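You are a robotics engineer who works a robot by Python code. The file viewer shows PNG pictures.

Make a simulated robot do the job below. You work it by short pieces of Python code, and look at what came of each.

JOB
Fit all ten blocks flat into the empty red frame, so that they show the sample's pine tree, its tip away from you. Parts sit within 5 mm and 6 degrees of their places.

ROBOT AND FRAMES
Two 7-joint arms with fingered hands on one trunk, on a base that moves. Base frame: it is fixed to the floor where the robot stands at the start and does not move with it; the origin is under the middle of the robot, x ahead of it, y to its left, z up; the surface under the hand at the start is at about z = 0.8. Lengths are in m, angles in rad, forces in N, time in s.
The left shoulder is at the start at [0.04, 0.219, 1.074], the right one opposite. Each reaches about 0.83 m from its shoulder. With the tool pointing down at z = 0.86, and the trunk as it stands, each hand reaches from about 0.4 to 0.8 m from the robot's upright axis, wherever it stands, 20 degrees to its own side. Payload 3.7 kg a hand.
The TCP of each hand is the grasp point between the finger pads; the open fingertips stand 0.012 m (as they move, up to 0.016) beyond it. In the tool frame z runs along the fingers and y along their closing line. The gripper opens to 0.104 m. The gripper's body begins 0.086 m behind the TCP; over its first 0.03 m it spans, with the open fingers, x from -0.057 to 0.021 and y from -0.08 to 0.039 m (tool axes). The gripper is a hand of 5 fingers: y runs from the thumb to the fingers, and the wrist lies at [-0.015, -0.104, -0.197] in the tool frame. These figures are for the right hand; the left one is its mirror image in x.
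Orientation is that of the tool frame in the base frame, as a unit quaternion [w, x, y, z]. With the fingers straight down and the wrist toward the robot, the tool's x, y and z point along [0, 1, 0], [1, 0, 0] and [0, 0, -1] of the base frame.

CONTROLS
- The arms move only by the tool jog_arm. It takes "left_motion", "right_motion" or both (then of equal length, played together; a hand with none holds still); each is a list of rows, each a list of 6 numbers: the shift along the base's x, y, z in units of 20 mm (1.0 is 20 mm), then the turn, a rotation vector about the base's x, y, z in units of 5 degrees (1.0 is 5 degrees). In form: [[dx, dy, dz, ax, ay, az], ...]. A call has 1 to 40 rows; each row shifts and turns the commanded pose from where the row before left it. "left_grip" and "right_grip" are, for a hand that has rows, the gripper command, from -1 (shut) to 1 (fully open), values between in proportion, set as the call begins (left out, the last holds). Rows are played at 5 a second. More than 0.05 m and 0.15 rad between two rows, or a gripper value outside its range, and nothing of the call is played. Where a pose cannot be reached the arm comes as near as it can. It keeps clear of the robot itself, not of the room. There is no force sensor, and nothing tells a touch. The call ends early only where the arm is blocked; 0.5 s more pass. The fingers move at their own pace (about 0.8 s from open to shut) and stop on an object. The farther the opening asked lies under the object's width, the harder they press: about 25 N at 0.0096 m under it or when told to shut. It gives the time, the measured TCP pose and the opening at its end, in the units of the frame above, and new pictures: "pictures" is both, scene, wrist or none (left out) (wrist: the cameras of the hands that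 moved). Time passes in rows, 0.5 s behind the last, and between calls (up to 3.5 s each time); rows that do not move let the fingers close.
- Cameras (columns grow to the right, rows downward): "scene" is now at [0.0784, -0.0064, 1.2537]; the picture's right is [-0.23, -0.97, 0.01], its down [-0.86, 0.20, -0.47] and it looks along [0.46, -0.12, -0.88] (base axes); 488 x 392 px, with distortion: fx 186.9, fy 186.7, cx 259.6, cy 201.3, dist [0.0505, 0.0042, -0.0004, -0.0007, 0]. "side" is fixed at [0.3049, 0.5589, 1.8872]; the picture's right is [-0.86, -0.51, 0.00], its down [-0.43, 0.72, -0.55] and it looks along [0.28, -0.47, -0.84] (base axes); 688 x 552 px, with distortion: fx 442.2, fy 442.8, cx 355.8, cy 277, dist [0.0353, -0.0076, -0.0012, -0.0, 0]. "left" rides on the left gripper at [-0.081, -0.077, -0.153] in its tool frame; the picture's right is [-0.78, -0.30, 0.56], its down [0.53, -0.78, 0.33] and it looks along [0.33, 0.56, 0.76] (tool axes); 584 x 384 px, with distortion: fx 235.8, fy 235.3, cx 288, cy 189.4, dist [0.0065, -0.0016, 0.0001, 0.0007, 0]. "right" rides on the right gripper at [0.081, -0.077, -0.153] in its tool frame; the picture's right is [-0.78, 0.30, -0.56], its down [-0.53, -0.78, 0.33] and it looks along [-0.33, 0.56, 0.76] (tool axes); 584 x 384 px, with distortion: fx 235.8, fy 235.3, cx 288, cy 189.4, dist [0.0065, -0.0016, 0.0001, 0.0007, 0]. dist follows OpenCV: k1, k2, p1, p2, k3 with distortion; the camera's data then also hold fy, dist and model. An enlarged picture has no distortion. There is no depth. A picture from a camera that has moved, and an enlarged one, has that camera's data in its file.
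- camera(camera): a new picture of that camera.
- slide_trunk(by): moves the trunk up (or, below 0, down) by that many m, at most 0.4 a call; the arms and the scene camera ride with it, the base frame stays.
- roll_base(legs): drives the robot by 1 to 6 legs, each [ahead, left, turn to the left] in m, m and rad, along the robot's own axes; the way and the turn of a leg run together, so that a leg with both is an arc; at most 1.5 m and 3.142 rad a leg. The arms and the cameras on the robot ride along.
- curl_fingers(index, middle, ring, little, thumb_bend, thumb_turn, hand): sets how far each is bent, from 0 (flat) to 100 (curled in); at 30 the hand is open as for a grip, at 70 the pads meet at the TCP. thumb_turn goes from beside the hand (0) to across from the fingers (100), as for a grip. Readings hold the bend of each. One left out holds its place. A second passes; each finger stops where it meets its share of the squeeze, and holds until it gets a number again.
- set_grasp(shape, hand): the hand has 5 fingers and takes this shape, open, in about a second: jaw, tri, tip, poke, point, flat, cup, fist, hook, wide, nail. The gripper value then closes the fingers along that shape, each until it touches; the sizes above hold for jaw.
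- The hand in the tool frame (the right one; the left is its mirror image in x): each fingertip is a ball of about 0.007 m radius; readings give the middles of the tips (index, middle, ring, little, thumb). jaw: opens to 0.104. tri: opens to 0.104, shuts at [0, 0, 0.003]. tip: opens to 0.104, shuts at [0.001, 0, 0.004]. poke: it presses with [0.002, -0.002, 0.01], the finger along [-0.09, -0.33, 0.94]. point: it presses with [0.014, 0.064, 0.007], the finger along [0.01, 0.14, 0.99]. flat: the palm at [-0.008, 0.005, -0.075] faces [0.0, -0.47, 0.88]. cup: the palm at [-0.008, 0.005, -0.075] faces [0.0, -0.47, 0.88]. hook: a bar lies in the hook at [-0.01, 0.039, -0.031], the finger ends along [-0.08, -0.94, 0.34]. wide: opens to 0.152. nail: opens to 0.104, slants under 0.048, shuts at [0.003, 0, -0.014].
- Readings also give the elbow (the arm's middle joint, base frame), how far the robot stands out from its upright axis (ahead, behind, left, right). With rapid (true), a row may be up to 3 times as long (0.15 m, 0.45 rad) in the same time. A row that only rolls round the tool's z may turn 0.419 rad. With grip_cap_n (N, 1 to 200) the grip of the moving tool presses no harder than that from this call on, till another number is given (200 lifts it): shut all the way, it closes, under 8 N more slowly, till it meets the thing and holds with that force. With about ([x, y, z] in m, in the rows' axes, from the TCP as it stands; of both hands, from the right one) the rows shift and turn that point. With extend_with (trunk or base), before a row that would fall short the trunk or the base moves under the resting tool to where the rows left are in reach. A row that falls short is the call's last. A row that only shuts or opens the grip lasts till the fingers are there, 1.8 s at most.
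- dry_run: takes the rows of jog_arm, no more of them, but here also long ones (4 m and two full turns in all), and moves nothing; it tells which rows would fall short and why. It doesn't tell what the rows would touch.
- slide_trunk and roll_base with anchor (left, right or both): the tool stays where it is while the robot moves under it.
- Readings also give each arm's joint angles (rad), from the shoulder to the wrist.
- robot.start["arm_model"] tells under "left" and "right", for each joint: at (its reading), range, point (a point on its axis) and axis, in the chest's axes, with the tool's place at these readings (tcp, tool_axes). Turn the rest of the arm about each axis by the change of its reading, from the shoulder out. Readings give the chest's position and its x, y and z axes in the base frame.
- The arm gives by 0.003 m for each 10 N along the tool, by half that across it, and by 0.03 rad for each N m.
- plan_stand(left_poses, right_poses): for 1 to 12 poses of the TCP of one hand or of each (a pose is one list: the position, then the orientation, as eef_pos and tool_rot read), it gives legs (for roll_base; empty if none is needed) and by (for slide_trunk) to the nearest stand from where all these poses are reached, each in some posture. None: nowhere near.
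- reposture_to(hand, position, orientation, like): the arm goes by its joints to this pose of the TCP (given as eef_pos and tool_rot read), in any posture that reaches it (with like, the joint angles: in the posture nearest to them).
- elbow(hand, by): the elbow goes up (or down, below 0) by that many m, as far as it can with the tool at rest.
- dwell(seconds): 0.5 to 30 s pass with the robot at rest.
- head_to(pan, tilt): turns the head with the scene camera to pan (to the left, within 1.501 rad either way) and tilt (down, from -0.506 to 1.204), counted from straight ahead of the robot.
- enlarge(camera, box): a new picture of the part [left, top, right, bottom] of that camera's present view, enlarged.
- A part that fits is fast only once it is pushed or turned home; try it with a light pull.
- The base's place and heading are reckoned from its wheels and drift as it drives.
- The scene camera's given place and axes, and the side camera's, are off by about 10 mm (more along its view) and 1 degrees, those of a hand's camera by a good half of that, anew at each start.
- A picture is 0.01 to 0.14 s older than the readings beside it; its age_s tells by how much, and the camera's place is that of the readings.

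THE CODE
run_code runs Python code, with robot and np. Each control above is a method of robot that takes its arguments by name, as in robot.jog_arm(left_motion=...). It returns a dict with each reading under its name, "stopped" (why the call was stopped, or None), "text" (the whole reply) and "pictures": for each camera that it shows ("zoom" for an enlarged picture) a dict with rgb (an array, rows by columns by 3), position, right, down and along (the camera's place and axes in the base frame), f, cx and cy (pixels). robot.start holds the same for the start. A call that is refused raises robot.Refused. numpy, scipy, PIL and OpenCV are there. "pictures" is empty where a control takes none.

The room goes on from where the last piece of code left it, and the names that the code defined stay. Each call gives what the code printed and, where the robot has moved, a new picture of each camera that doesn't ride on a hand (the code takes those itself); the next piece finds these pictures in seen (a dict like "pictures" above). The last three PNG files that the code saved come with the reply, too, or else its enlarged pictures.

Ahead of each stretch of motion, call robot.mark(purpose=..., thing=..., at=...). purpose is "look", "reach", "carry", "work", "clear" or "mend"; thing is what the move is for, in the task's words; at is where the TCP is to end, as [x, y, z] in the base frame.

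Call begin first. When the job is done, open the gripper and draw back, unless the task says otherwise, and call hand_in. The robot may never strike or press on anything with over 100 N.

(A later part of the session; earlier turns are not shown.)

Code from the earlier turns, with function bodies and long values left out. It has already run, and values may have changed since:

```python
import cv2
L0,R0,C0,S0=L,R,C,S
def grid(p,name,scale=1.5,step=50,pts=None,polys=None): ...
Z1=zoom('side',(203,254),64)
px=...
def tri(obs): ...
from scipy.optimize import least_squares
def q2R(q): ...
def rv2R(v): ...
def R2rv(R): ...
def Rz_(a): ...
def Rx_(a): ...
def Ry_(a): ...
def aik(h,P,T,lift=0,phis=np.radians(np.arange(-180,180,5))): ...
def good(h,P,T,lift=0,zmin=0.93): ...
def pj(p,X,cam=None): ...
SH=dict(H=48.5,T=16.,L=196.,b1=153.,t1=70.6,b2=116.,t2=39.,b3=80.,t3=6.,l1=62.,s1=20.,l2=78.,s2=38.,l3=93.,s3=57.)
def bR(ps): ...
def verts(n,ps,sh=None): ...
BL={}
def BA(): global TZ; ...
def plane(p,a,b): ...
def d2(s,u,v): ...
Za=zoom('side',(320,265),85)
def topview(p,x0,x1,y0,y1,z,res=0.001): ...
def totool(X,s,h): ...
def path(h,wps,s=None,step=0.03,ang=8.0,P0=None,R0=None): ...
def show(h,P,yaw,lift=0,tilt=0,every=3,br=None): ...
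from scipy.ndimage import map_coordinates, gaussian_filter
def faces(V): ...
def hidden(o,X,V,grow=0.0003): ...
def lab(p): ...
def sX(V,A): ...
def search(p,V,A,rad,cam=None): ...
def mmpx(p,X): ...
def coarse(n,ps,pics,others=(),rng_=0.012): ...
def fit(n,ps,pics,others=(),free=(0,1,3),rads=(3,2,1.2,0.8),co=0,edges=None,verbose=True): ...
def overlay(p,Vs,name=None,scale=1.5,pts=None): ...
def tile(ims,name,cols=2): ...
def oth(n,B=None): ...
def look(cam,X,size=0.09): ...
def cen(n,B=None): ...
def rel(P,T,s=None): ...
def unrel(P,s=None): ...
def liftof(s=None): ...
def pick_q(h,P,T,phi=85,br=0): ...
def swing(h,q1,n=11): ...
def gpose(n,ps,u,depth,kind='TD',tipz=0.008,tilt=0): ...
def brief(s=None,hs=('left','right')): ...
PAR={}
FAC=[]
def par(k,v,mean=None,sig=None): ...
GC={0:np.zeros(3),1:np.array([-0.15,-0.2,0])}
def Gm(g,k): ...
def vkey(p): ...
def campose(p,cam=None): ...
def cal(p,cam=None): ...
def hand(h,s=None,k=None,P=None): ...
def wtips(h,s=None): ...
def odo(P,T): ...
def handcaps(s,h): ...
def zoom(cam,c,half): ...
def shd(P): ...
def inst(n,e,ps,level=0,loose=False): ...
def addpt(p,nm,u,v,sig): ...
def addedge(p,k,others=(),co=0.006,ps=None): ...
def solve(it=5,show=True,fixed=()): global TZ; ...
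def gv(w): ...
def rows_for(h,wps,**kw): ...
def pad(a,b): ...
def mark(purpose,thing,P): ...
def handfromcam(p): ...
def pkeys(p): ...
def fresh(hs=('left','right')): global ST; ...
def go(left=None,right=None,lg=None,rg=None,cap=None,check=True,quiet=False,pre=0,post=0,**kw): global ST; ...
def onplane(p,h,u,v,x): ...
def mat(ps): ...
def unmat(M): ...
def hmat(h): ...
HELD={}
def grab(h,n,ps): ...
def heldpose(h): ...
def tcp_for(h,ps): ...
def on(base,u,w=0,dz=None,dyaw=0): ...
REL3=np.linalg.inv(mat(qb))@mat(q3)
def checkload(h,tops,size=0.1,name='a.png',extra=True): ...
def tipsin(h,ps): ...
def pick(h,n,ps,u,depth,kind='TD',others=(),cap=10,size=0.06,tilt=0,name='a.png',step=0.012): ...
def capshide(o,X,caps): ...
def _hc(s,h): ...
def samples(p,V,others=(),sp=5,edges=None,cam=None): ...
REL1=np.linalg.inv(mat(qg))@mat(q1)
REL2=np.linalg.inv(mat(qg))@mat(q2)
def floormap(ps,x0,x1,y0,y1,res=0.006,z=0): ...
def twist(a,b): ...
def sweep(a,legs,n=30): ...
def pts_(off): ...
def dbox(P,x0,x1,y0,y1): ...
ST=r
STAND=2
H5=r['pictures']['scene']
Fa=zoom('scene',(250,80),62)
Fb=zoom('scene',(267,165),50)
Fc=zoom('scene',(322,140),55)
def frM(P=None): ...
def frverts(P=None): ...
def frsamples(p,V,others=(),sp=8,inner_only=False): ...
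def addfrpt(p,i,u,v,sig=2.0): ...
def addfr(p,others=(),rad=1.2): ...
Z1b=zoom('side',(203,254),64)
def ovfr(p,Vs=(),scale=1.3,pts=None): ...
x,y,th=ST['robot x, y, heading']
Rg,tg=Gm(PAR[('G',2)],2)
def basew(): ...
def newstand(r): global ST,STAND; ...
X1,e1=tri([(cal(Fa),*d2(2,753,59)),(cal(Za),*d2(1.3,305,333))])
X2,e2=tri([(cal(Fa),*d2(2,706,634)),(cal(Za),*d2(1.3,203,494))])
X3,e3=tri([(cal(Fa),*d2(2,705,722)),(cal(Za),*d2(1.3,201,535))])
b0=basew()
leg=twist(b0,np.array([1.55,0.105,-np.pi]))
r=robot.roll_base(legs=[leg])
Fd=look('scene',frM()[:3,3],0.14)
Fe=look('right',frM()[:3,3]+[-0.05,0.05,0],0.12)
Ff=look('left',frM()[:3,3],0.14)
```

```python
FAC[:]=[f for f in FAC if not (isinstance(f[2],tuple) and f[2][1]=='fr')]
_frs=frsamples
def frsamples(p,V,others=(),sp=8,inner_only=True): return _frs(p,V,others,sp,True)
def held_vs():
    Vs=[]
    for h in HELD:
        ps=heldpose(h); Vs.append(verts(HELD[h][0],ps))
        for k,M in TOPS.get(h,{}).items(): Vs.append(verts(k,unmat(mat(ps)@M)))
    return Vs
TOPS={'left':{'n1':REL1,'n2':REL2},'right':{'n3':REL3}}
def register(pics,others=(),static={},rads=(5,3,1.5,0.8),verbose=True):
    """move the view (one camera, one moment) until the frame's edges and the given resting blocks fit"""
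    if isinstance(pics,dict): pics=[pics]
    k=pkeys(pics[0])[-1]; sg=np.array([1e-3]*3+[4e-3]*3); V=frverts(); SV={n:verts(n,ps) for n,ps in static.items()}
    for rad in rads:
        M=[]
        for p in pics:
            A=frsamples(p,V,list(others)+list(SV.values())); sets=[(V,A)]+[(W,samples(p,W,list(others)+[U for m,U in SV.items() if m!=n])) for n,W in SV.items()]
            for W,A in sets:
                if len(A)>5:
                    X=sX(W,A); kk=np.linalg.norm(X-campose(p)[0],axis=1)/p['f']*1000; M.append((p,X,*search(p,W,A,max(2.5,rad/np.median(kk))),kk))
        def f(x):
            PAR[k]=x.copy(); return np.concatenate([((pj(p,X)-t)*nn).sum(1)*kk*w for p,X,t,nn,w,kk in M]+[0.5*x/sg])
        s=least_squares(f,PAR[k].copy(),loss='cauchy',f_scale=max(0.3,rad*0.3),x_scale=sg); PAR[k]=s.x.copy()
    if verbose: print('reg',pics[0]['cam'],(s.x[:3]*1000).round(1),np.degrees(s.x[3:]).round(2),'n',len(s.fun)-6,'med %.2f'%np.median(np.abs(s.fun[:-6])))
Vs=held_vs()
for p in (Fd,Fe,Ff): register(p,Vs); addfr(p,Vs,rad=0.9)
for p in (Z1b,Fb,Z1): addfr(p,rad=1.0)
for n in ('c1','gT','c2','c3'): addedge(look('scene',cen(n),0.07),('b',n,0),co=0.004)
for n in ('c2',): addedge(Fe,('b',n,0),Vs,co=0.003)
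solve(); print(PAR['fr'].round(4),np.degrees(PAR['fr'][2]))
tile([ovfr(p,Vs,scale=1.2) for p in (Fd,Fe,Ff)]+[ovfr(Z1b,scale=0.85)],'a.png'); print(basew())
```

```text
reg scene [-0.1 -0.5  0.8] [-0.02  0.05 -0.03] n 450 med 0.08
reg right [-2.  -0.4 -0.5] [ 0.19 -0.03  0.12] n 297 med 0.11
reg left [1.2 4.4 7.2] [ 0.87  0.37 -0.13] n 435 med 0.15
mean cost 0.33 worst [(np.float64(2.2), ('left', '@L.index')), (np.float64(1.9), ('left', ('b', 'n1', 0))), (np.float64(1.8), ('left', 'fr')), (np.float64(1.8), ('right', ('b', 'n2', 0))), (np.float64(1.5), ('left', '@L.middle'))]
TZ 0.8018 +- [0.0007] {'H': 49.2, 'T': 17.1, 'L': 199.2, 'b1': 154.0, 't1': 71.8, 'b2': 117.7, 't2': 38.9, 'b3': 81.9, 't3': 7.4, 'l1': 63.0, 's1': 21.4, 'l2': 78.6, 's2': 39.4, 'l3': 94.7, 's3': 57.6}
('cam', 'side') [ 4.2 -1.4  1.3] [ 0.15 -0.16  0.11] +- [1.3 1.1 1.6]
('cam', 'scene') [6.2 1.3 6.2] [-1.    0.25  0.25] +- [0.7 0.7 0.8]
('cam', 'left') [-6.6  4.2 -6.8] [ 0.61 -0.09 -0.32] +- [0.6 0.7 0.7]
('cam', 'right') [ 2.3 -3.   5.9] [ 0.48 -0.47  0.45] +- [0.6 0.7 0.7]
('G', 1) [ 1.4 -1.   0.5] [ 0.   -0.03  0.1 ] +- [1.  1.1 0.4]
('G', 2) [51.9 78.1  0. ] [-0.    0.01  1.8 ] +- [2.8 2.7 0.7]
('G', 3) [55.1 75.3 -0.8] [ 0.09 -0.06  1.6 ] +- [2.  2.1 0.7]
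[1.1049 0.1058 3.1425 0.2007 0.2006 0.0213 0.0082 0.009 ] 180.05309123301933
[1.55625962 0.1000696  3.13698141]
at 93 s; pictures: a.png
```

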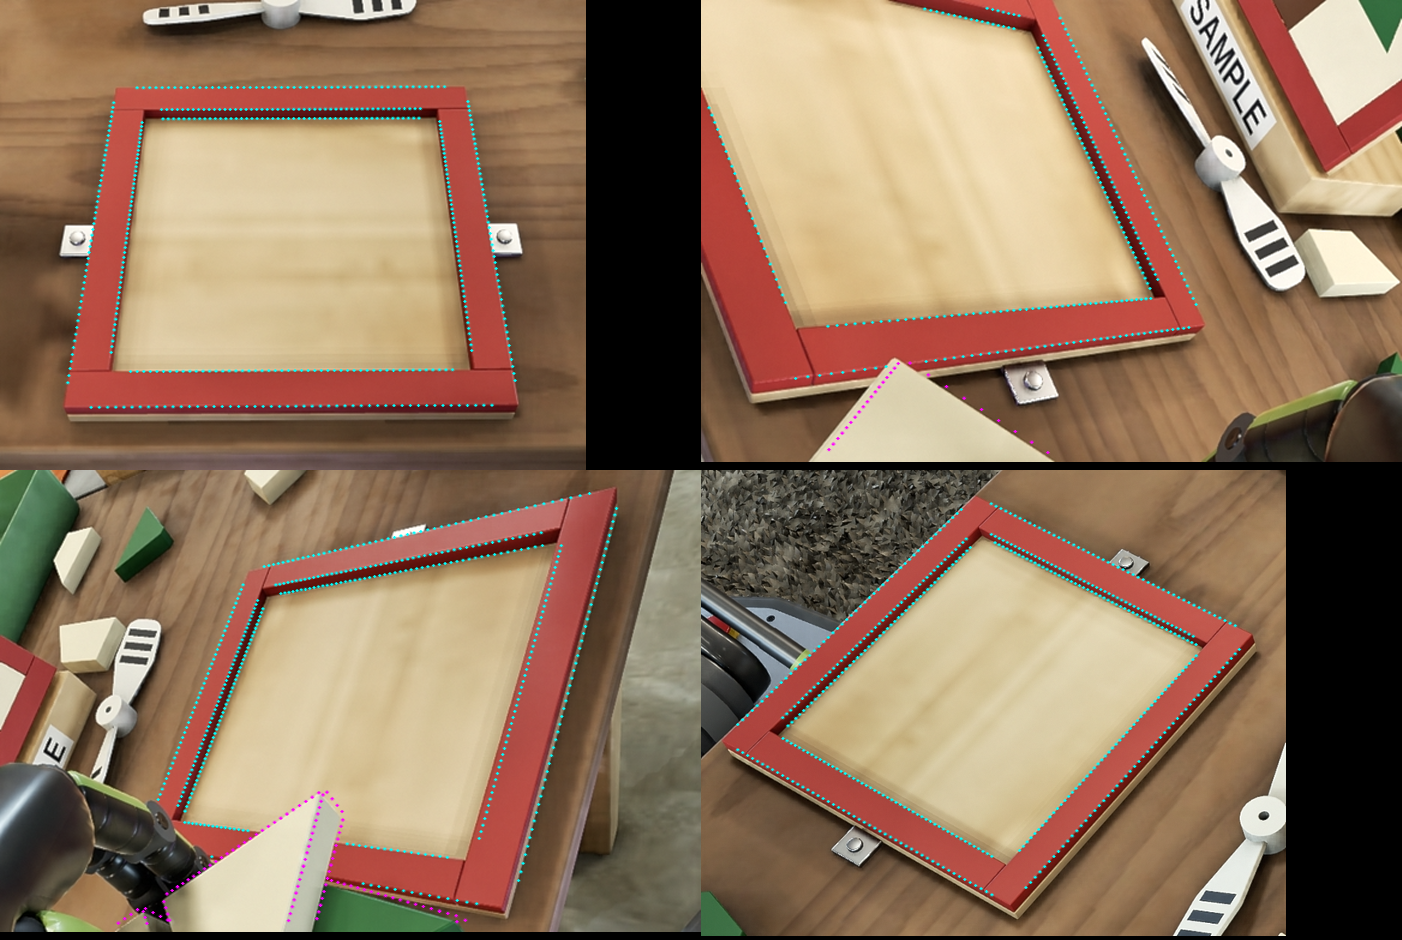

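```python
FAC[:]=[f for f in FAC if not (isinstance(f[2],tuple) and f[2][1]=='fr')]
def redness(p):
    if '_red' not in p:
        im=gaussian_filter(p['rgb'].astype(np.float32),(0.8,0.8,0)); p['_red']=(im[...,0]-im[...,1])/(im[...,0]+im[...,1]+12)
    return p['_red']
def frsil(p,V,others=()):
    """samples on the outline of the red rim; the last column tells on which side the red lies"""
    o,Rc=campose(p); E=[]; c_=V[:4].mean(0)
    for i in range(4):
        j=(i+1)%4; n=(V[i]+V[j])/2-c_; n[2]=0; n/=np.linalg.norm(n)
        E.append((4+i,4+j,1) if -(o-V[i])@n>0 else (i,j,1))
        if (o-V[8+i])@n<=0: E.append((8+i,8+j,-1))
    A=np.array([(i,j,t,s) for i,j,s in E for t in np.linspace(0.05,0.95,60)]); X=sX(V,A[:,:3]); ok=np.ones(len(A),bool)
    for W in others: ok&=~hidden(o,X,W,grow=0.002)
    if 'st' in p:
        for h in ('left','right'): ok&=~capshide(o,X,[(a,b,r+0.002) for a,b,r in handcaps(p['st'],h)[:(-3 if p['cam']==h else None)]])
    ok&=((X-o)@Rc[:,2])>0.02; q=pj(p,X);H_,W_=p['rgb'].shape[:2]; ok&=(q[:,0]>6)&(q[:,0]<W_-7)&(q[:,1]>6)&(q[:,1]<H_-7)
    return A[ok]
def redsearch(p,V,A,rad):
    X=sX(V,A[:,:3]); q=pj(p,X); dv=V[A[:,1].astype(int)]-V[A[:,0].astype(int)]; dv/=np.linalg.norm(dv,axis=1)[:,None]
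    e=pj(p,X+0.001*dv)-q; e/=np.linalg.norm(e,axis=1)[:,None]; n=np.c_[-e[:,1],e[:,0]]
    out=np.cross(dv,[0,0,1])*A[:,3:]; n*=np.sign(((pj(p,X+0.001*out)-q)*n).sum(1))[:,None]
    s=np.arange(-rad-1,rad+1.01,0.5); pr=0
    for a in (-1.5,0,1.5):
        g=q[:,None]+s[None,:,None]*n[:,None]+a*e[:,None]; pr=pr+map_coordinates(redness(p),[g[...,1],g[...,0]],order=1,mode='nearest')/3
    gr=pr[:,2:]-pr[:,:-2]; s=s[1:-1]; k=(gr*np.exp(-0.5*(s/(1.2*rad))**2)).argmax(1); ii=np.arange(len(k)); t=q+s[k][:,None]*n; w=(gr[ii,k]>0.025)*1.0
    # sharpen on the brightness edge close by
    s2=np.arange(-3,3.01,0.5); pr=0; im=lab(p)
    for a in (-1.5,0,1.5):
        g=t[:,None]+s2[None,:,None]*n[:,None]+a*e[:,None]; pr=pr+np.stack([map_coordinates(im[...,c],[g[...,1],g[...,0]],order=1,mode='nearest') for c in range(3)],-1)/3
    g2=np.linalg.norm(pr[:,2:]-pr[:,:-2],axis=2); s2=s2[1:-1]; k=np.clip(g2.argmax(1),1,len(s2)-2); a,b,c=g2[ii,k-1],g2[ii,k],g2[ii,k+1]; den=a-2*b+c
    ds=np.where(np.abs(den)>1e-6,0.5*(a-c)/np.where(den==0,1,den),0).clip(-1,1)
    return t+(s2[k]+0.5*ds)[:,None]*n,n,w
def register(pics,others=(),static={},rads=(6,3,1.5,0.8),verbose=True):
    if isinstance(pics,dict): pics=[pics]
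    k=pkeys(pics[0])[-1]; sg=np.array([1e-3]*3+[3e-3]*3); V=frverts(); SV={n:verts(n,ps) for n,ps in static.items()}
    for rad in rads:
        M=[]
        for p in pics:
            A=frsil(p,V,list(others)+list(SV.values())); sets=[(V,A,redsearch)]+[(W,samples(p,W,list(others)+[U for m,U in SV.items() if m!=n]),search) for n,W in SV.items() if rad<4]
            for W,A,sf in sets:
                if len(A)>5:
                    X=sX(W,A[:,:3]); kk=np.linalg.norm(X-campose(p)[0],axis=1)/p['f']*1000; M.append((p,X,*sf(p,W,A,max(2.5,rad/np.median(kk))),kk))
        def f(x):
            PAR[k]=x.copy(); return np.concatenate([((pj(p,X)-t)*nn).sum(1)*kk*w*0.5 for p,X,t,nn,w,kk in M]+[0.3*x/sg])
        s=least_squares(f,PAR[k].copy(),loss='cauchy',f_scale=max(0.25,rad*0.2),x_scale=sg); PAR[k]=s.x.copy()
    if verbose: print('reg',pics[0]['cam'],(s.x[:3]*1000).round(1),np.degrees(s.x[3:]).round(2),'n',len(s.fun)-6,'med %.2f'%(2*np.median(np.abs(s.fun[:-6]))))
def addfr(p,others=(),rad=1.2):
    V=frverts(); A=frsil(p,V,others); kk=mmpx(p,V[:4].mean(0))
    if len(A)<10: return
    t,nn,w=redsearch(p,V,A,max(2.5,rad/kk)); A=A[:,:3]
    B=frsamples(p,V,others); B=B[(B[:,0]<4)&~np.isin(B[:,0],A[:,0])]
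    if len(B): t2,n2,w2=search(p,V,B,max(2.5,rad/kk)); A,t,nn,w=np.vstack([A,B]),np.vstack([t,t2]),np.vstack([nn,n2]),np.r_[w,w2]
    g=w>0.4; A,t,nn,w=A[g],t[g],nn[g],w[g]; key=A[:,0]*32+A[:,1]; e=((pj(p,sX(V,A))-t)*nn).sum(1)*kk; g=np.ones(len(A),bool)
    for k in set(key):
        m=key==k
        if m.sum()<8: g[m]=False; continue
        co=np.polyfit(A[m,2],e[m],1); rr=e[m]-np.polyval(co,A[m,2]); g[m]=np.abs(rr-np.median(rr))<0.3
    A,t,nn,w,key=A[g],t[g],nn[g],w[g],key[g]; cnt=np.array([(key==x).sum() for x in key]); W=w*np.sqrt(np.minimum(1,3/cnt))/np.hypot(0.2/kk,0.4)
    FAC.append((pkeys(p)+['fr','tz'],lambda P:((pj(p,sX(frverts(P),A),P)-t)*nn).sum(1)*W,(p['cam'],'fr')))
for p in (Z1b,Fb,Z1): addfr(p,rad=1.5)
for p in (Fd,): addfr(p,Vs)
PAR[pkeys(Ff)[-1]][:]=0; solve(show=False); Vs=held_vs()
for p in (Fe,Ff): PAR[pkeys(p)[-1]][:]=0; register(p,Vs); addfr(p,Vs)
solve(); print(PAR['fr'].round(4),np.degrees(PAR['fr'][2]))
for p in (Fe,Ff): print(PAR[pkeys(p)[-1]].round(4))
tile([ovfr(p,Vs,scale=1.2) for p in (Fd,Fe,Ff)]+[ovfr(Z1b,scale=0.85)],'a.png'); print(basew())
```

```text
reg right [-0.9 -0.2 -1.3] [ 0.09 -0.07  0.08] n 233 med 0.06
reg left [5.6 1.5 0.1] [ 0.32 -0.29 -0.05] n 332 med 0.06
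mean cost 0.32 worst [(np.float64(2.3), ('left', ('b', 'n1', 0))), (np.float64(1.9), ('left', '@L.index')), (np.float64(1.8), ('right', ('b', 'n2', 0))), (np.float64(1.3), ('side', ('b', 'gB', 0))), (np.float64(1.3), ('left', '@L.middle'))]
TZ 0.8016 +- [0.0007] {'H': 49.2, 'T': 17.1, 'L': 199.3, 'b1': 154.0, 't1': 71.8, 'b2': 117.7, 't2': 38.9, 'b3': 81.8, 't3': 7.4, 'l1': 63.0, 's1': 21.4, 'l2': 78.5, 's2': 39.3, 'l3': 94.7, 's3': 57.6}
('cam', 'side') [ 2.9 -2.9  1.5] [ 0.07 -0.11  0.12] +- [1.3 1.1 1.6]
('cam', 'scene') [5.8 1.  6.6] [-1.03  0.27  0.3 ] +- [0.7 0.7 0.8]
('cam', 'left') [-5.1  3.5 -7.7] [ 0.48 -0.39 -0.13] +- [0.7 0.7 0.7]
('cam', 'right') [ 2.6 -3.3  6.2] [ 0.42 -0.5   0.5 ] +- [0.6 0.7 0.7]
('G', 1) [ 1.3 -1.2  0.3] [ 0.   -0.02  0.09] +- [1.  1.1 0.4]
('G', 2) [52.2 78.6 -0.1] [-0.    0.02  1.84] +- [2.8 2.7 0.7]
('G', 3) [56.4 75.7 -0.4] [ 0.02 -0.02  1.85] +- [2.  2.1 0.7]
[1.105  0.1058 3.1424 0.2006 0.2006 0.0215 0.0079 0.0091] 180.0450645448934
[-0.0001 -0.0006 -0.0006  0.0018 -0.0008  0.0021]
[ 0.0012  0.0002 -0.      0.0014  0.0003  0.0014]
[1.55760596 0.10048357 3.14135841]
at 93 s; pictures: a.png
```

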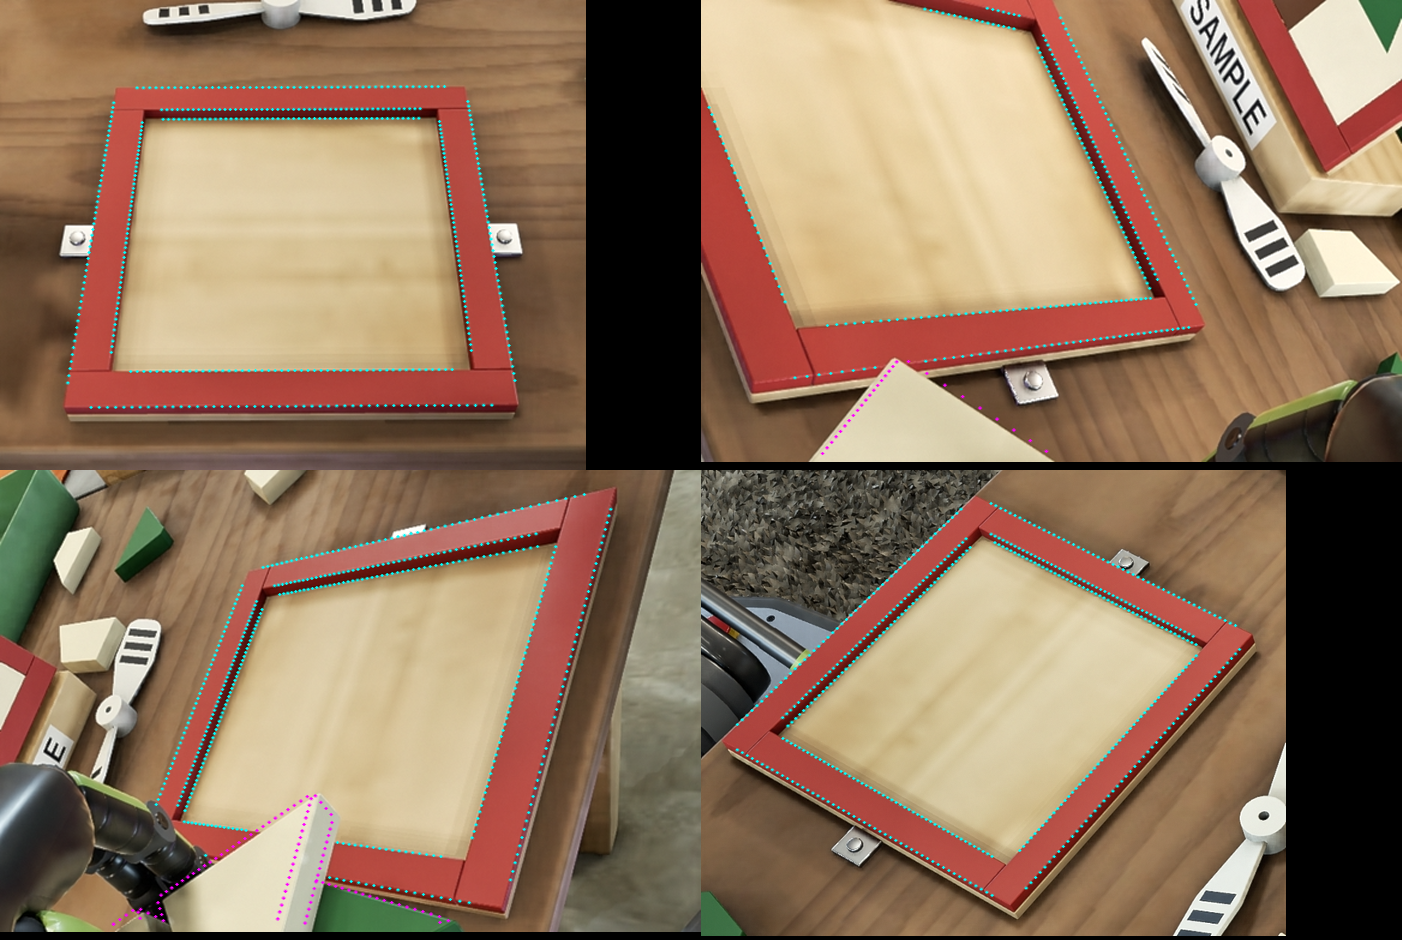

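```python
CMD={}
def setcmd(h): CMD[h]=(np.array(ST[h+'_eef_pos'],float),q2R(ST[h+'_tool_rot']))
for h in ('left','right'): setcmd(h)
def go(left=None,right=None,lg=None,rg=None,cap=None,check=True,quiet=False,pre=0,post=0,track=True,contact=False,**kw):
    global ST
    a={}; z=[[0.]*6]; new={}
    for h,w in (('left',left),('right',right)):
        if w is None: continue
        P0,R0=CMD[h] if track else (np.array(ST[h+'_eef_pos']),q2R(ST[h+'_tool_rot']))
        a[h+'_motion']=z*pre+(rows_for(h,w,P0=P0,R0=R0,**kw) if len(w) else z)+z*post
        if len(w): P1,R1=odo(w[-1][0],w[-1][1]); new[h]=(CMD[h][0]+P1-P0,R1@R0.T@CMD[h][1])
    if len(a)==2: a['left_motion'],a['right_motion']=pad(a['left_motion'],a['right_motion'])
    if check and (left or right):
        d=robot.dry_run(**a)
        if 'fall short' in d['text']: raise RuntimeError(d['text'])
    if lg is not None: a['left_grip']=lg
    if rg is not None: a['right_grip']=rg
    if cap is not None: a['grip_cap_n']=cap
    ST=robot.jog_arm(**a); ST['G']=STAND; raw=ST; fresh()
    hs=[h for h,w in (('left',left),('right',right)) if w is not None]
    if not quiet: brief(hs=hs)
    for h in new:
        Pm=(np.array(ST[h+'_eef_pos'])+raw[h+'_eef_pos'])/2; Rm=q2R(ST[h+'_tool_rot']); e=Pm-new[h][0]; er=R2rv(Rm@new[h][1].T); k=0 if contact else 0.25
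        CMD[h]=(new[h][0]+k*e,rv2R(k*er)@new[h][1])
        if not quiet: print('   %s off its command'%h,(e*1000).round(1),np.degrees(er).round(2))
        if np.linalg.norm(e)>0.008: setcmd(h)
    if ST['stopped']: raise RuntimeError(ST['stopped'])
    return ST
def cmdw(h): Rg,tg=Gm(PAR[('G',STAND)],STAND); return Rg@CMD[h][0]+tg,Rg@CMD[h][1]
def F(u,v,z=0,yaw=0,pitch=0,roll=0,piv=(0,0,0)):
    """block pose in the frame, mm and degrees; pitch>0 lifts the far edge, roll>0 lowers the right end; piv: the block's point that keeps its place"""
    M=np.eye(4); R=Rz_(np.radians(yaw))@Rx_(np.radians(pitch))@Ry_(np.radians(roll)); pv=np.array(piv)/1000
    M[:3,:3]=R; M[:3,3]=np.array([u,v,z])/1000+pv-R@pv; return unmat(frM()@M)
def inF(n,ps,show=True):
    M=np.linalg.inv(frM())@mat(ps); q=unmat(M); Vf=(verts(n,ps)-frM()[:3,3])@frM()[:3,:3]*1000
    if show: print('  %s in frame: uvz'%n,(q[:3]*1000).round(1),'yaw %.1f'%((np.degrees(q[3])-90+180)%360-180),'pitch,roll',np.degrees(q[4:]).round(1),'bottom corners',Vf[4:].round(1).tolist())
    return q,Vf
INF={}   # blocks resting in the frame
def rest_vs(skip=()): return [verts(k,v) for k,v in INF.items() if k not in skip]
def measure_held(h,size=0.12,name='a.png',cams=None,static=False,off=(0,0,0)):
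    n=HELD[h][0]; ps=heldpose(h); c_=verts(n,ps).mean(0)+off; Vs=held_vs(); pics=[]
    for cam in cams or (h,'scene','side'):
        p=look(cam,c_,size if cam==h else 0.14)
        if cam!='side':
            regp=[p]+([look(cam,frM()[:3,3],0.14)] if cam==h else [])
            register(regp,Vs+rest_vs()); 
        pics.append(p)
    tops=TOPS.get(h,{}); q=ps
    for it in range(2):
        ot=[verts(k,unmat(mat(q)@M)) for k,M in tops.items()]+rest_vs()
        q=fit(n,q,pics,ot,co=0.003 if it==0 else 0,free=range(6),verbose=it==1,rads=(2,1.2,0.8) if it==0 else (1.2,0.8,0.6))
    print('  vs expected',((q-ps)[:3]*1000).round(1),np.degrees((q-ps)[3:]).round(1)); inF(n,q); grab(h,n,q)
    Vs=held_vs()+rest_vs(); tile([ovfr(p,Vs,scale={'side':1.0,'scene':1.45}.get(p['cam'],1.3)) for p in pics],name); return q,pics
# bring the in-hand pose up to date, then hover
p=look('right',heldpose('right')[:3],0.11); PAR[pkeys(p)[-1]][:]=0
p2=look('scene',heldpose('right')[:3],0.14)
q=fit('bar',heldpose('right'),[p],[verts('n3',unmat(mat(heldpose('right'))@REL3))],co=0.003,free=range(6)); grab('right','bar',q)
Lh=SH['L']/2
Pt,Tt=tcp_for('right',F(4,-52,15,roll=-4,piv=(-Lh,0,0))); Pc,Rc=cmdw('right'); print(Pt)
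mark('carry','long bar block with the large cream block',Pt)
Pm_,Tm_=tcp_for('right',F(14,-52,45,yaw=3,roll=-3,piv=(-Lh,0,0)))
go(right=[(Pm_,Tm_,0.026),(Pt,Tt,0.012)],ang=6,post=1)
q,pics=measure_held('right')
```

```text
bar [1.1719 0.3751 0.9144] [-139.7   -0.4    0.6]  right n70/75 med0.09
[1.15630687 0.10781076 0.84381278]
right [1.1051 0.0446 0.8486] yaw 178.5 z [ 0.002  0.078 -0.997] w 0.0423 q [ 1.45  0.3  -1.58  2.14  0.83 -1.8   1.72] el [1.16 0.33 1.04]
   tips [[9.1, 28.3, 3.7], [-9.3, 28.3, 4.7], [0.0, -31.1, 2.6]] [54.0, 54.0, 100.0, 100.0, 55.0, 100.0]
t 96.8 stopped None base [1.5013, 0.0248, 3.109] chest [1.4995, 0.0244, 1.0784]
   right off its command [ 4.6 -0.8  3.8] [-0.07 -0.02  0.27]
reg right [-1.   0.8 -1.4] [-0.02  0.11 -0.11] n 389 med 0.08
reg scene [ 0.3 -1.5  1.5] [ 0.    0.01 -0.02] n 116 med 0.10
bar [1.1632 0.1086 0.8363] [-179.7   -0.2   -4.4]  right n75/81 med0.06 scene n26/26 med0.20 side n145/145 med0.06
  vs expected [ 1.6 -0.4  0.6] [-0.1 -0.2 -0.5]
  bar in frame: uvz [  2.7 -58.1  26.8] yaw 0.2 pitch,roll [-0.2 -4.4] bottom corners [[-96.5, -83.1, 19.2], [102.1, -82.3, 34.5], [102.0, -33.2, 34.4], [-96.7, -33.9, 19.0]]
at 97 s; pictures: scene, side, a.png
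```

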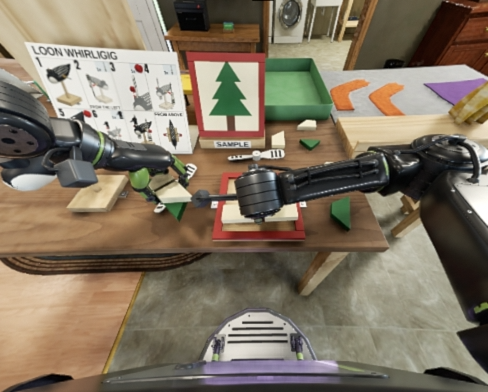

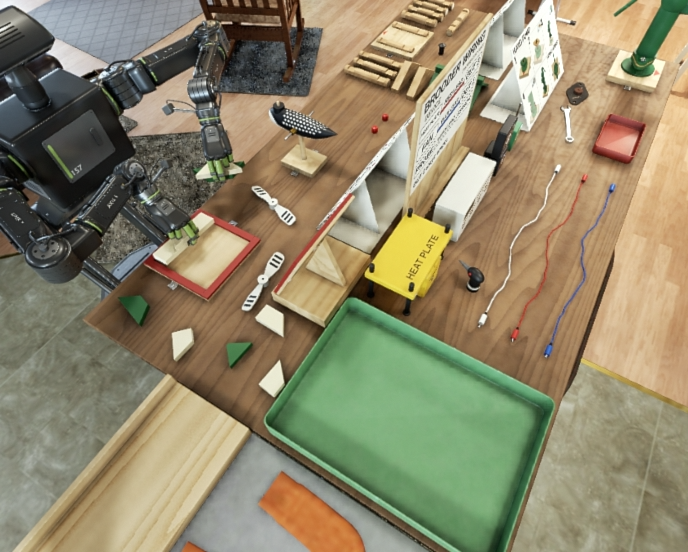

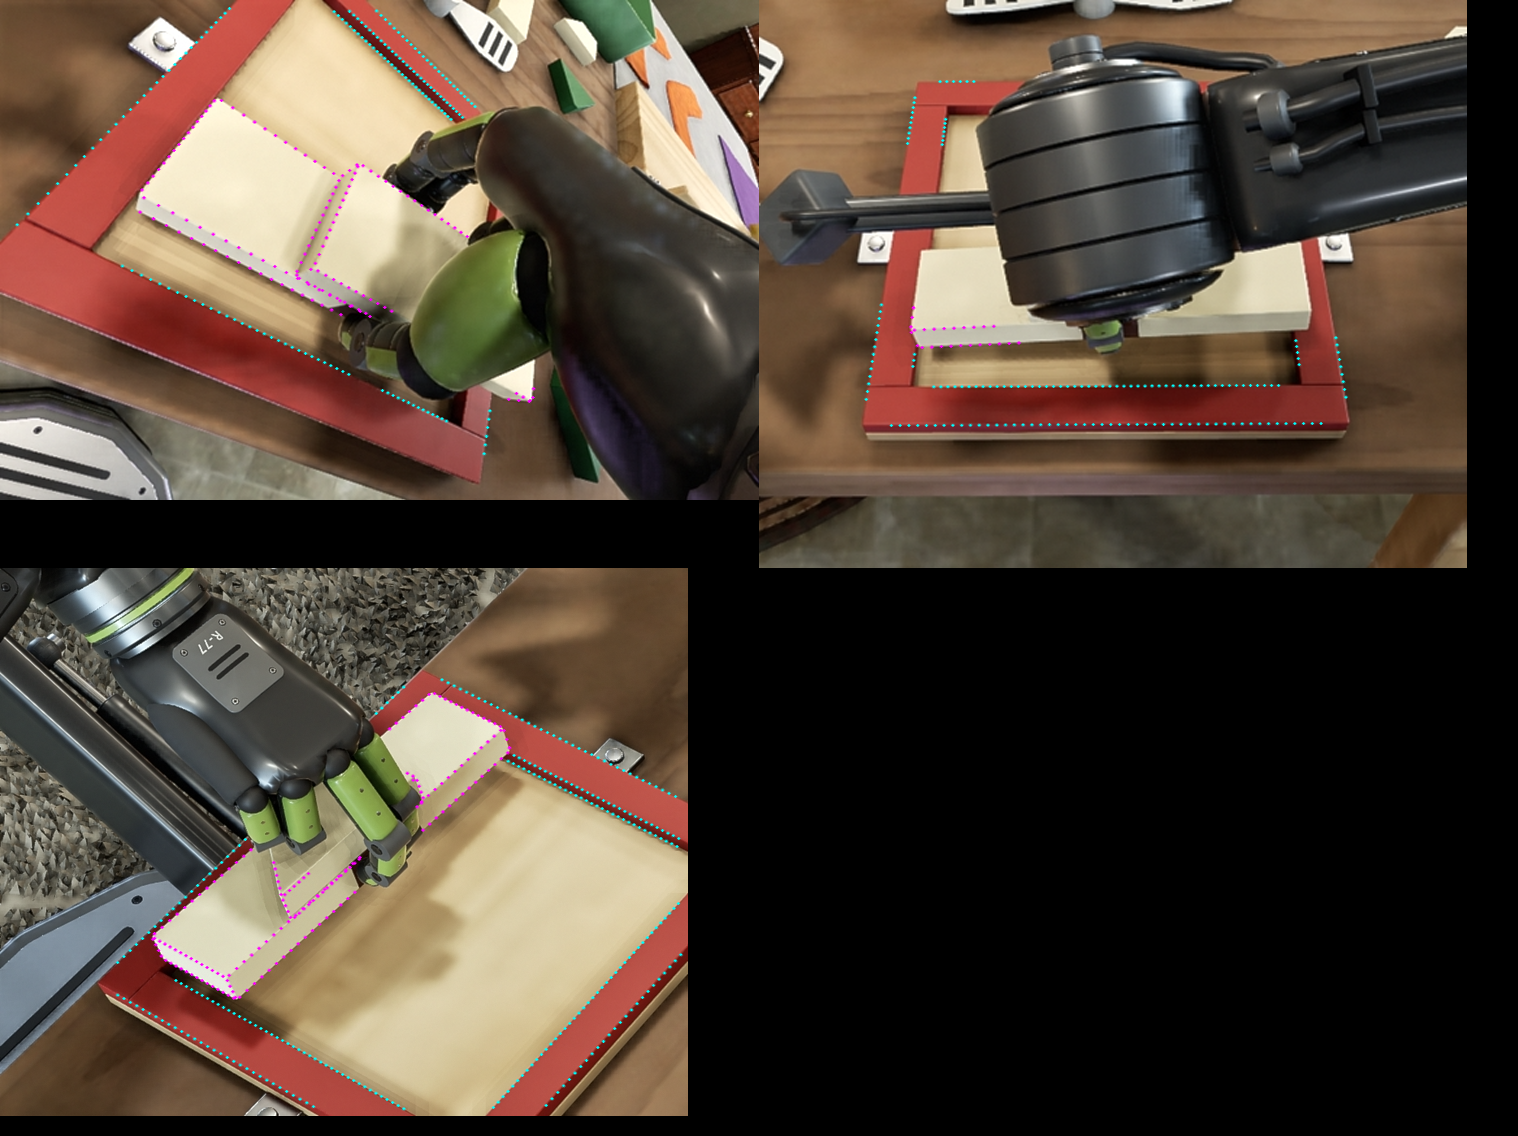

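```python
pv=(-Lh,0,0)
w=[(*tcp_for('right',F(3.5,-53,8,roll=-4,piv=pv)),0.007),(*tcp_for('right',F(3.0,-53,3.0,roll=-4,piv=pv)),0.005),(*tcp_for('right',F(-1.5,-53,3.0,roll=-4,piv=pv)),0.0025)]
go(right=w,track=False,contact=True)
q,pics=measure_held('right')
```

```text
right [1.0976 0.0418 0.8304] yaw 177.8 z [-0.002  0.074 -0.997] w 0.0423 q [ 1.42  0.3  -1.61  2.1   0.77 -1.78  1.72] el [1.17 0.33 1.03]
   tips [[9.1, 28.3, 3.7], [-9.3, 28.3, 4.7], [0.0, -31.1, 2.6]] [54.0, 54.0, 100.0, 100.0, 55.0, 100.0]
t 98.2 stopped None base [1.5012, 0.0248, 3.109] chest [1.5001, 0.0259, 1.0778]
   right off its command [0.8 1.  2. ] [ 0.16  0.12 -0.25]
reg right [-0.8  0.6 -1.7] [ 0.09  0.14 -0.04] n 493 med 0.09
reg scene [ 0.3 -0.9  1.1] [ 0.08  0.01 -0.03] n 121 med 0.05
bar [1.1551 0.1057 0.8186] [179.4   0.4  -3.8]  right n76/81 med0.10 scene n21/21 med0.23 side n144/144 med0.07
  vs expected [-0.6  0.1  0.5] [-0.2  0.2  0.4]
  bar in frame: uvz [ -0.2 -50.    9. ] yaw -0.7 pitch,roll [ 0.4 -3.8] bottom corners [[-99.9, -73.4, 2.3], [98.9, -75.8, 15.5], [99.5, -26.7, 15.8], [-99.3, -24.3, 2.6]]
at 98 s; pictures: scene, side, a.png
```

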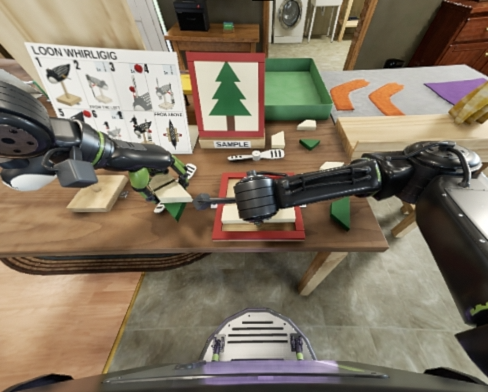

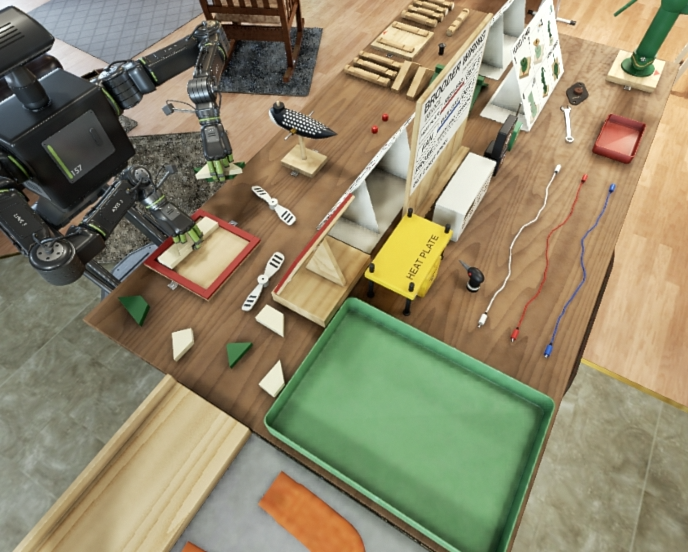

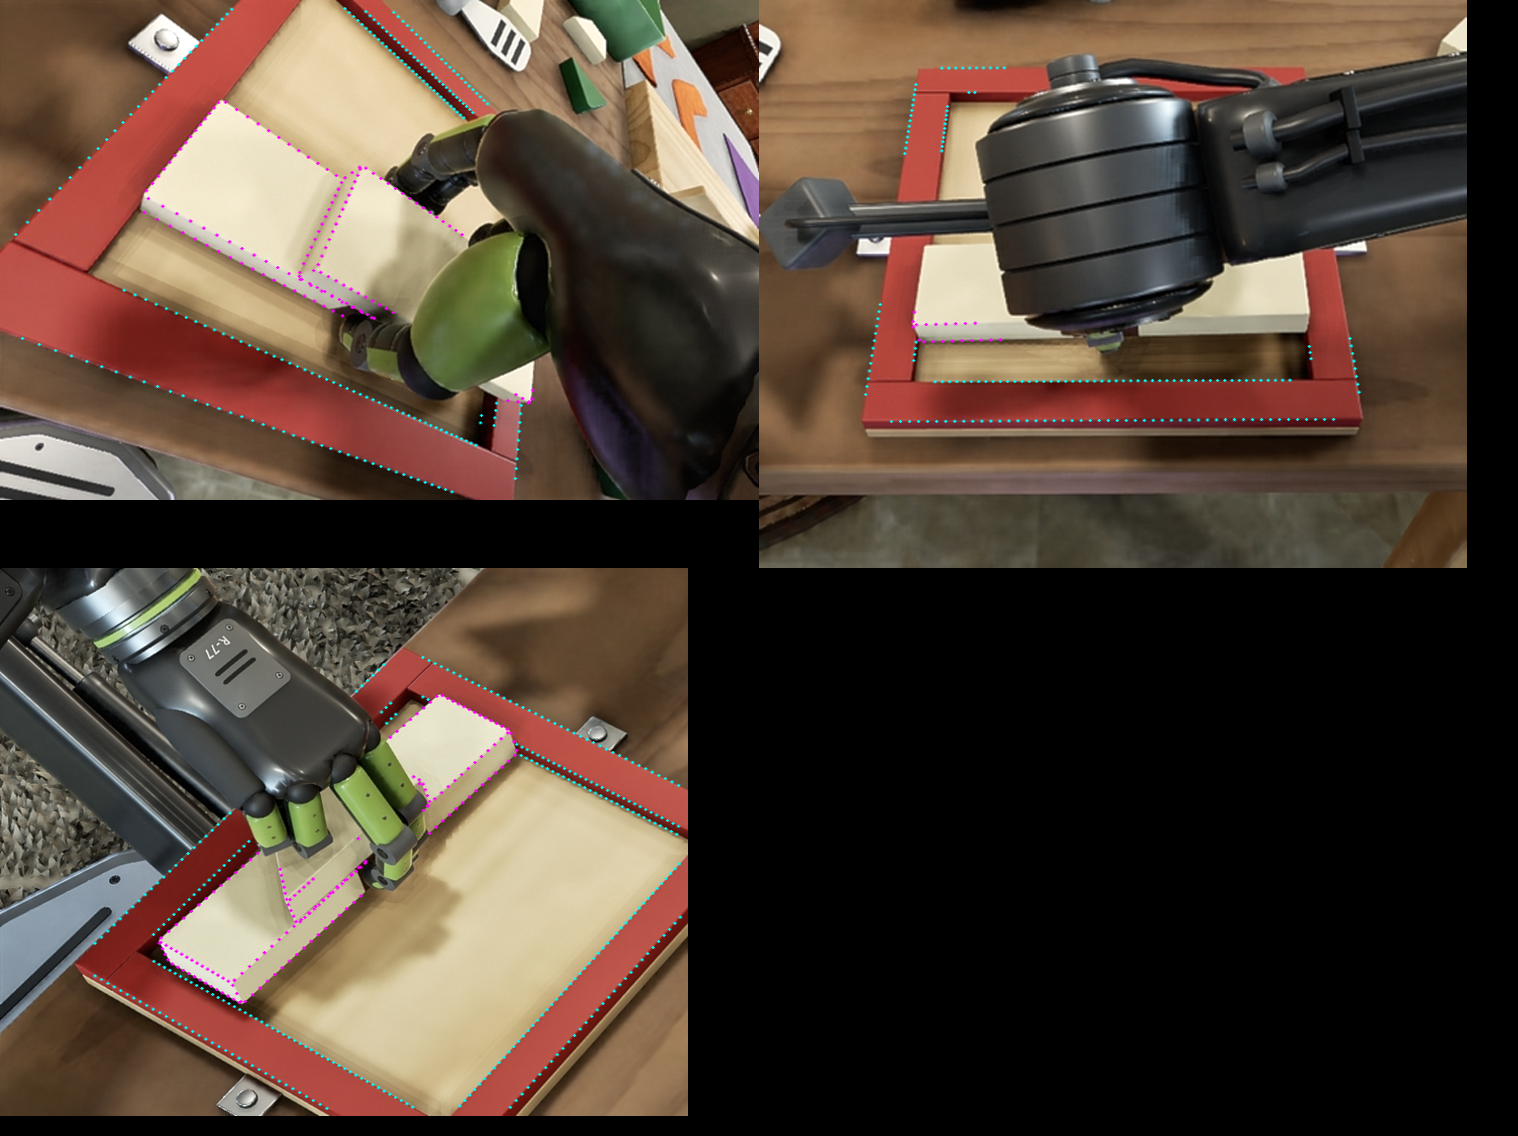

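```python
w=[(*tcp_for('right',F(-0.9,-50,1.5,yaw=-0.1,roll=-2.6,piv=pv)),0.005),(*tcp_for('right',F(-1.0,-50,0.8,yaw=0,roll=-1.3,piv=pv)),0.005),(*tcp_for('right',F(-0.8,-50,-0.3,yaw=0,roll=0,piv=pv)),0.005)]
go(right=w,track=False,contact=True)
q,pics=measure_held('right')
```

```text
right [1.0971 0.0418 0.8215] yaw 178.3 z [-0.001  0.012 -1.   ] w 0.0423 q [ 1.4   0.34 -1.62  2.12  0.74 -1.7   1.74] el [1.17 0.35 1.02]
   tips [[9.1, 28.3, 3.7], [-9.3, 28.3, 4.7], [-1.1, -30.5, 3.7]] [54.0, 54.0, 100.0, 100.0, 55.0, 100.0]
t 99.2 stopped None base [1.5013, 0.0248, 3.109] chest [1.5002, 0.025, 1.077]
   right off its command [1.1 0.3 2.5] [ 0.39  0.22 -0.49]
reg right [-0.6  1.1 -2.4] [ 0.01 -0.   -0.08] n 516 med 0.08
reg scene [ 0.2 -0.9  1.1] [ 0.07  0.02 -0.06] n 128 med 0.05
bar [1.1558 0.1052 0.8098] [1.801e+02 2.000e-01 1.000e-01]  right n70/81 med0.07 scene n30/30 med0.16 side n139/144 med0.16
  vs expected [1.2 0.2 0.1] [0.3 0.1 0.3]
  bar in frame: uvz [ -0.7 -50.8   0.2] yaw 0.0 pitch,roll [0.2 0.1] bottom corners [[-100.3, -75.4, 0.2], [99.0, -75.3, 0.0], [98.9, -26.1, 0.2], [-100.3, -26.2, 0.4]]
at 99 s; pictures: scene, side, a.png
```

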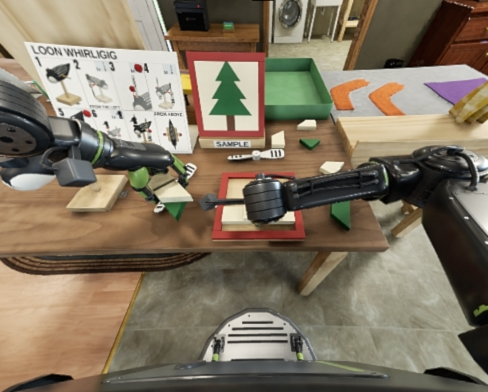

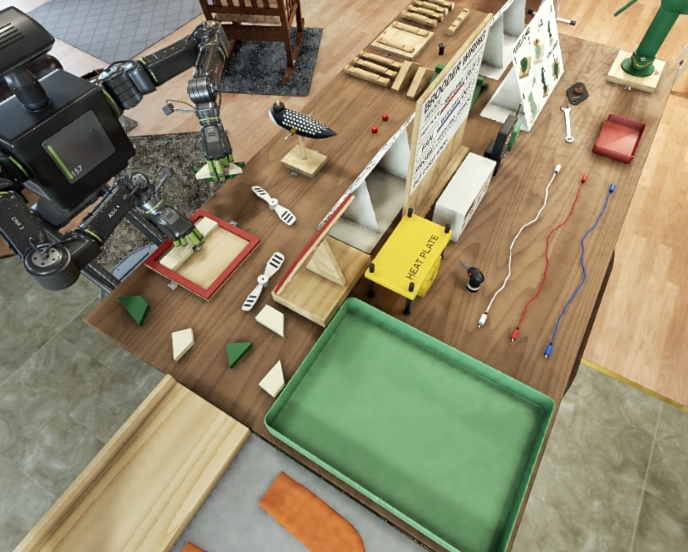

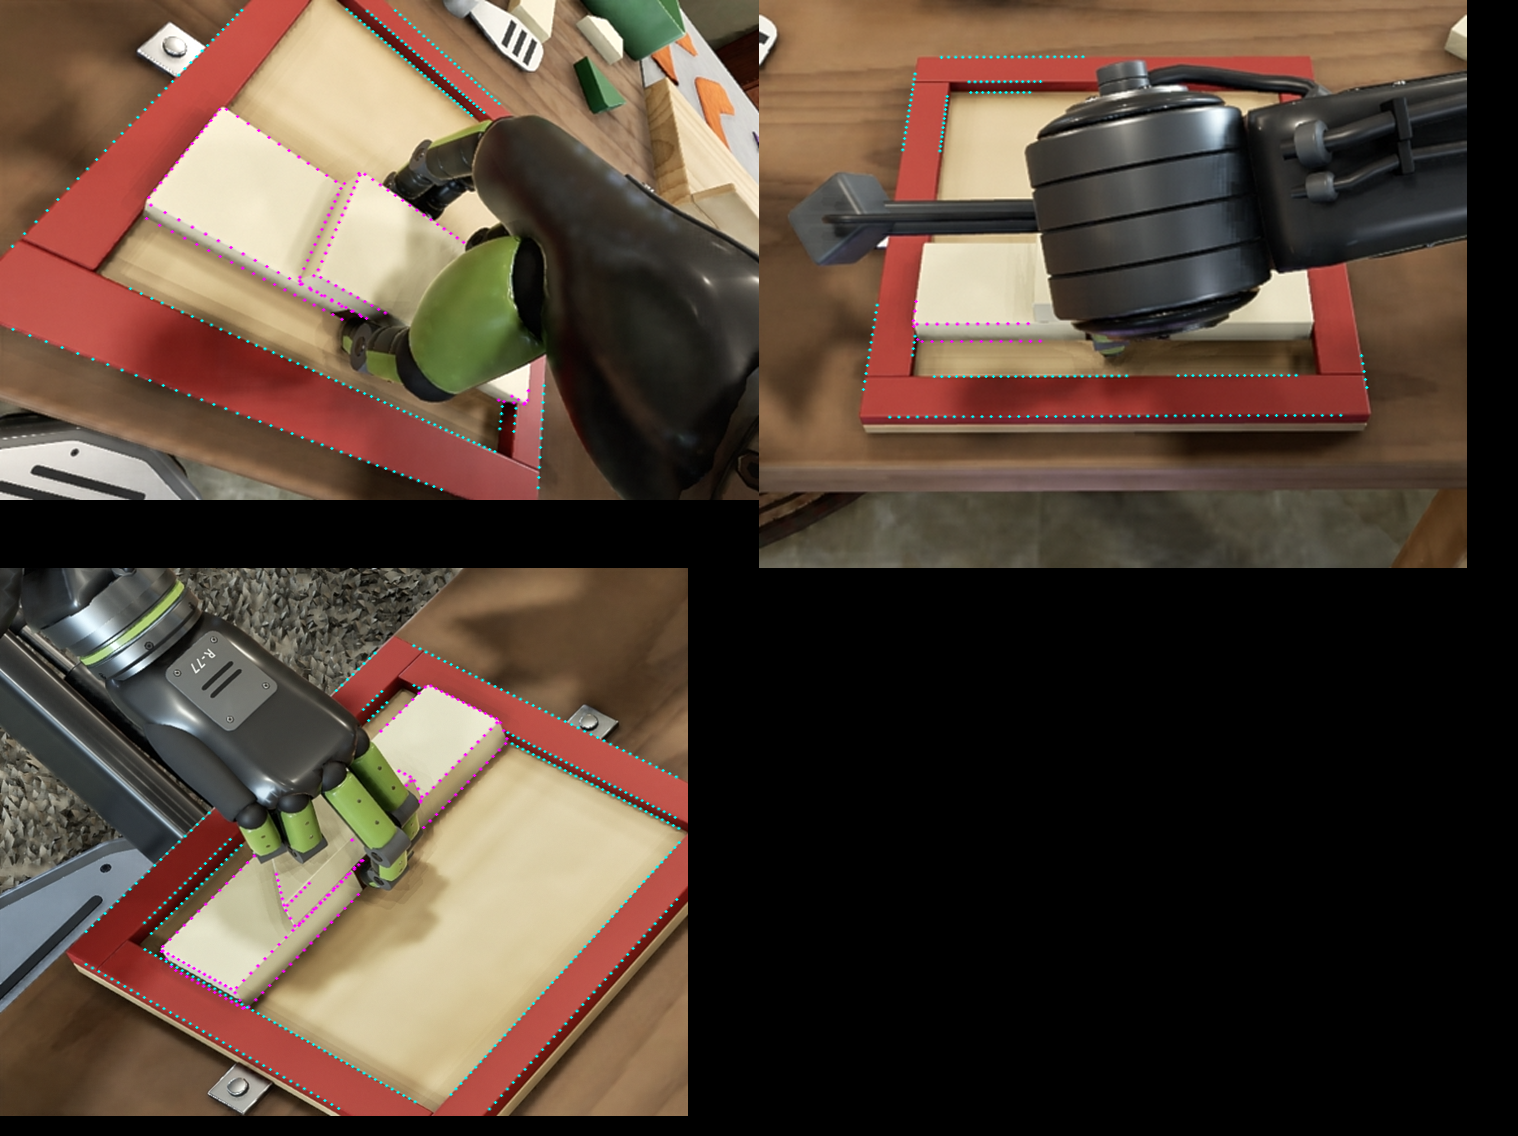

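```python
def relw(P,T):
    b=basew(); R=Rz_(-b[2]); return R@(np.array(P)-[b[0],b[1],0]),R@T
def qs(h,P,T,phis=(70,80,90,100)):
    s=good(h,*relw(P,T),liftof()); s=s[s[:,8]==0]
    for ph in phis:
        if len(s): i=np.argmin(np.abs(np.degrees(s[:,7])-ph)); print('   phi',np.degrees(s[i,7]).round(),s[i,:7].round(2))
for n in ('gM','c1','gT','c2','c3'): BL[n]=PAR[('b',n,0)].copy()
PM,TM=gpose('gM',BL['gM'],0,0.0045,tipz=0.0037); print(PM)
for o in ([0,0,0],[0,0,0.06],[-0.04,0.05,0.09],[-0.08,0.03,0.09]): print(o); qs('right',PM+o,TM,(75,90))
s=aik('right',*rel(ST['right_eef_pos'],q2R(ST['right_tool_rot']))); i=np.argmin(np.abs(s[:,:7]-ST['right_joint angles']).max(1)); print(np.degrees(s[i,7]))
```

```text
[1.13670407 0.34220603 0.81794529]
[0, 0, 0]
   phi 75.0 [ 0.82  1.11 -0.83  1.82  1.73 -1.21 -0.78]
   phi 90.0 [ 1.26  1.2  -1.41  1.82  1.91 -1.   -0.84]
[0, 0, 0.06]
   phi 75.0 [ 1.02  1.15 -0.91  1.84  1.83 -1.28 -0.71]
   phi 90.0 [ 1.53  1.22 -1.55  1.84  2.01 -1.08 -0.79]
[-0.04, 0.05, 0.09]
   phi 75.0 [ 1.23  1.13 -1.03  1.58  1.94 -1.39 -0.89]
   phi 90.0 [ 1.66  1.17 -1.62  1.58  2.14 -1.21 -0.98]
[-0.08, 0.03, 0.09]
   phi 75.0 [ 1.33  1.   -1.13  1.43  1.92 -1.38 -0.91]
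   phi 90.0 [ 1.64  1.03 -1.6   1.43  2.14 -1.22 -0.99]
85.0
at 99 s; pictures: none, as the robot has not moved
```

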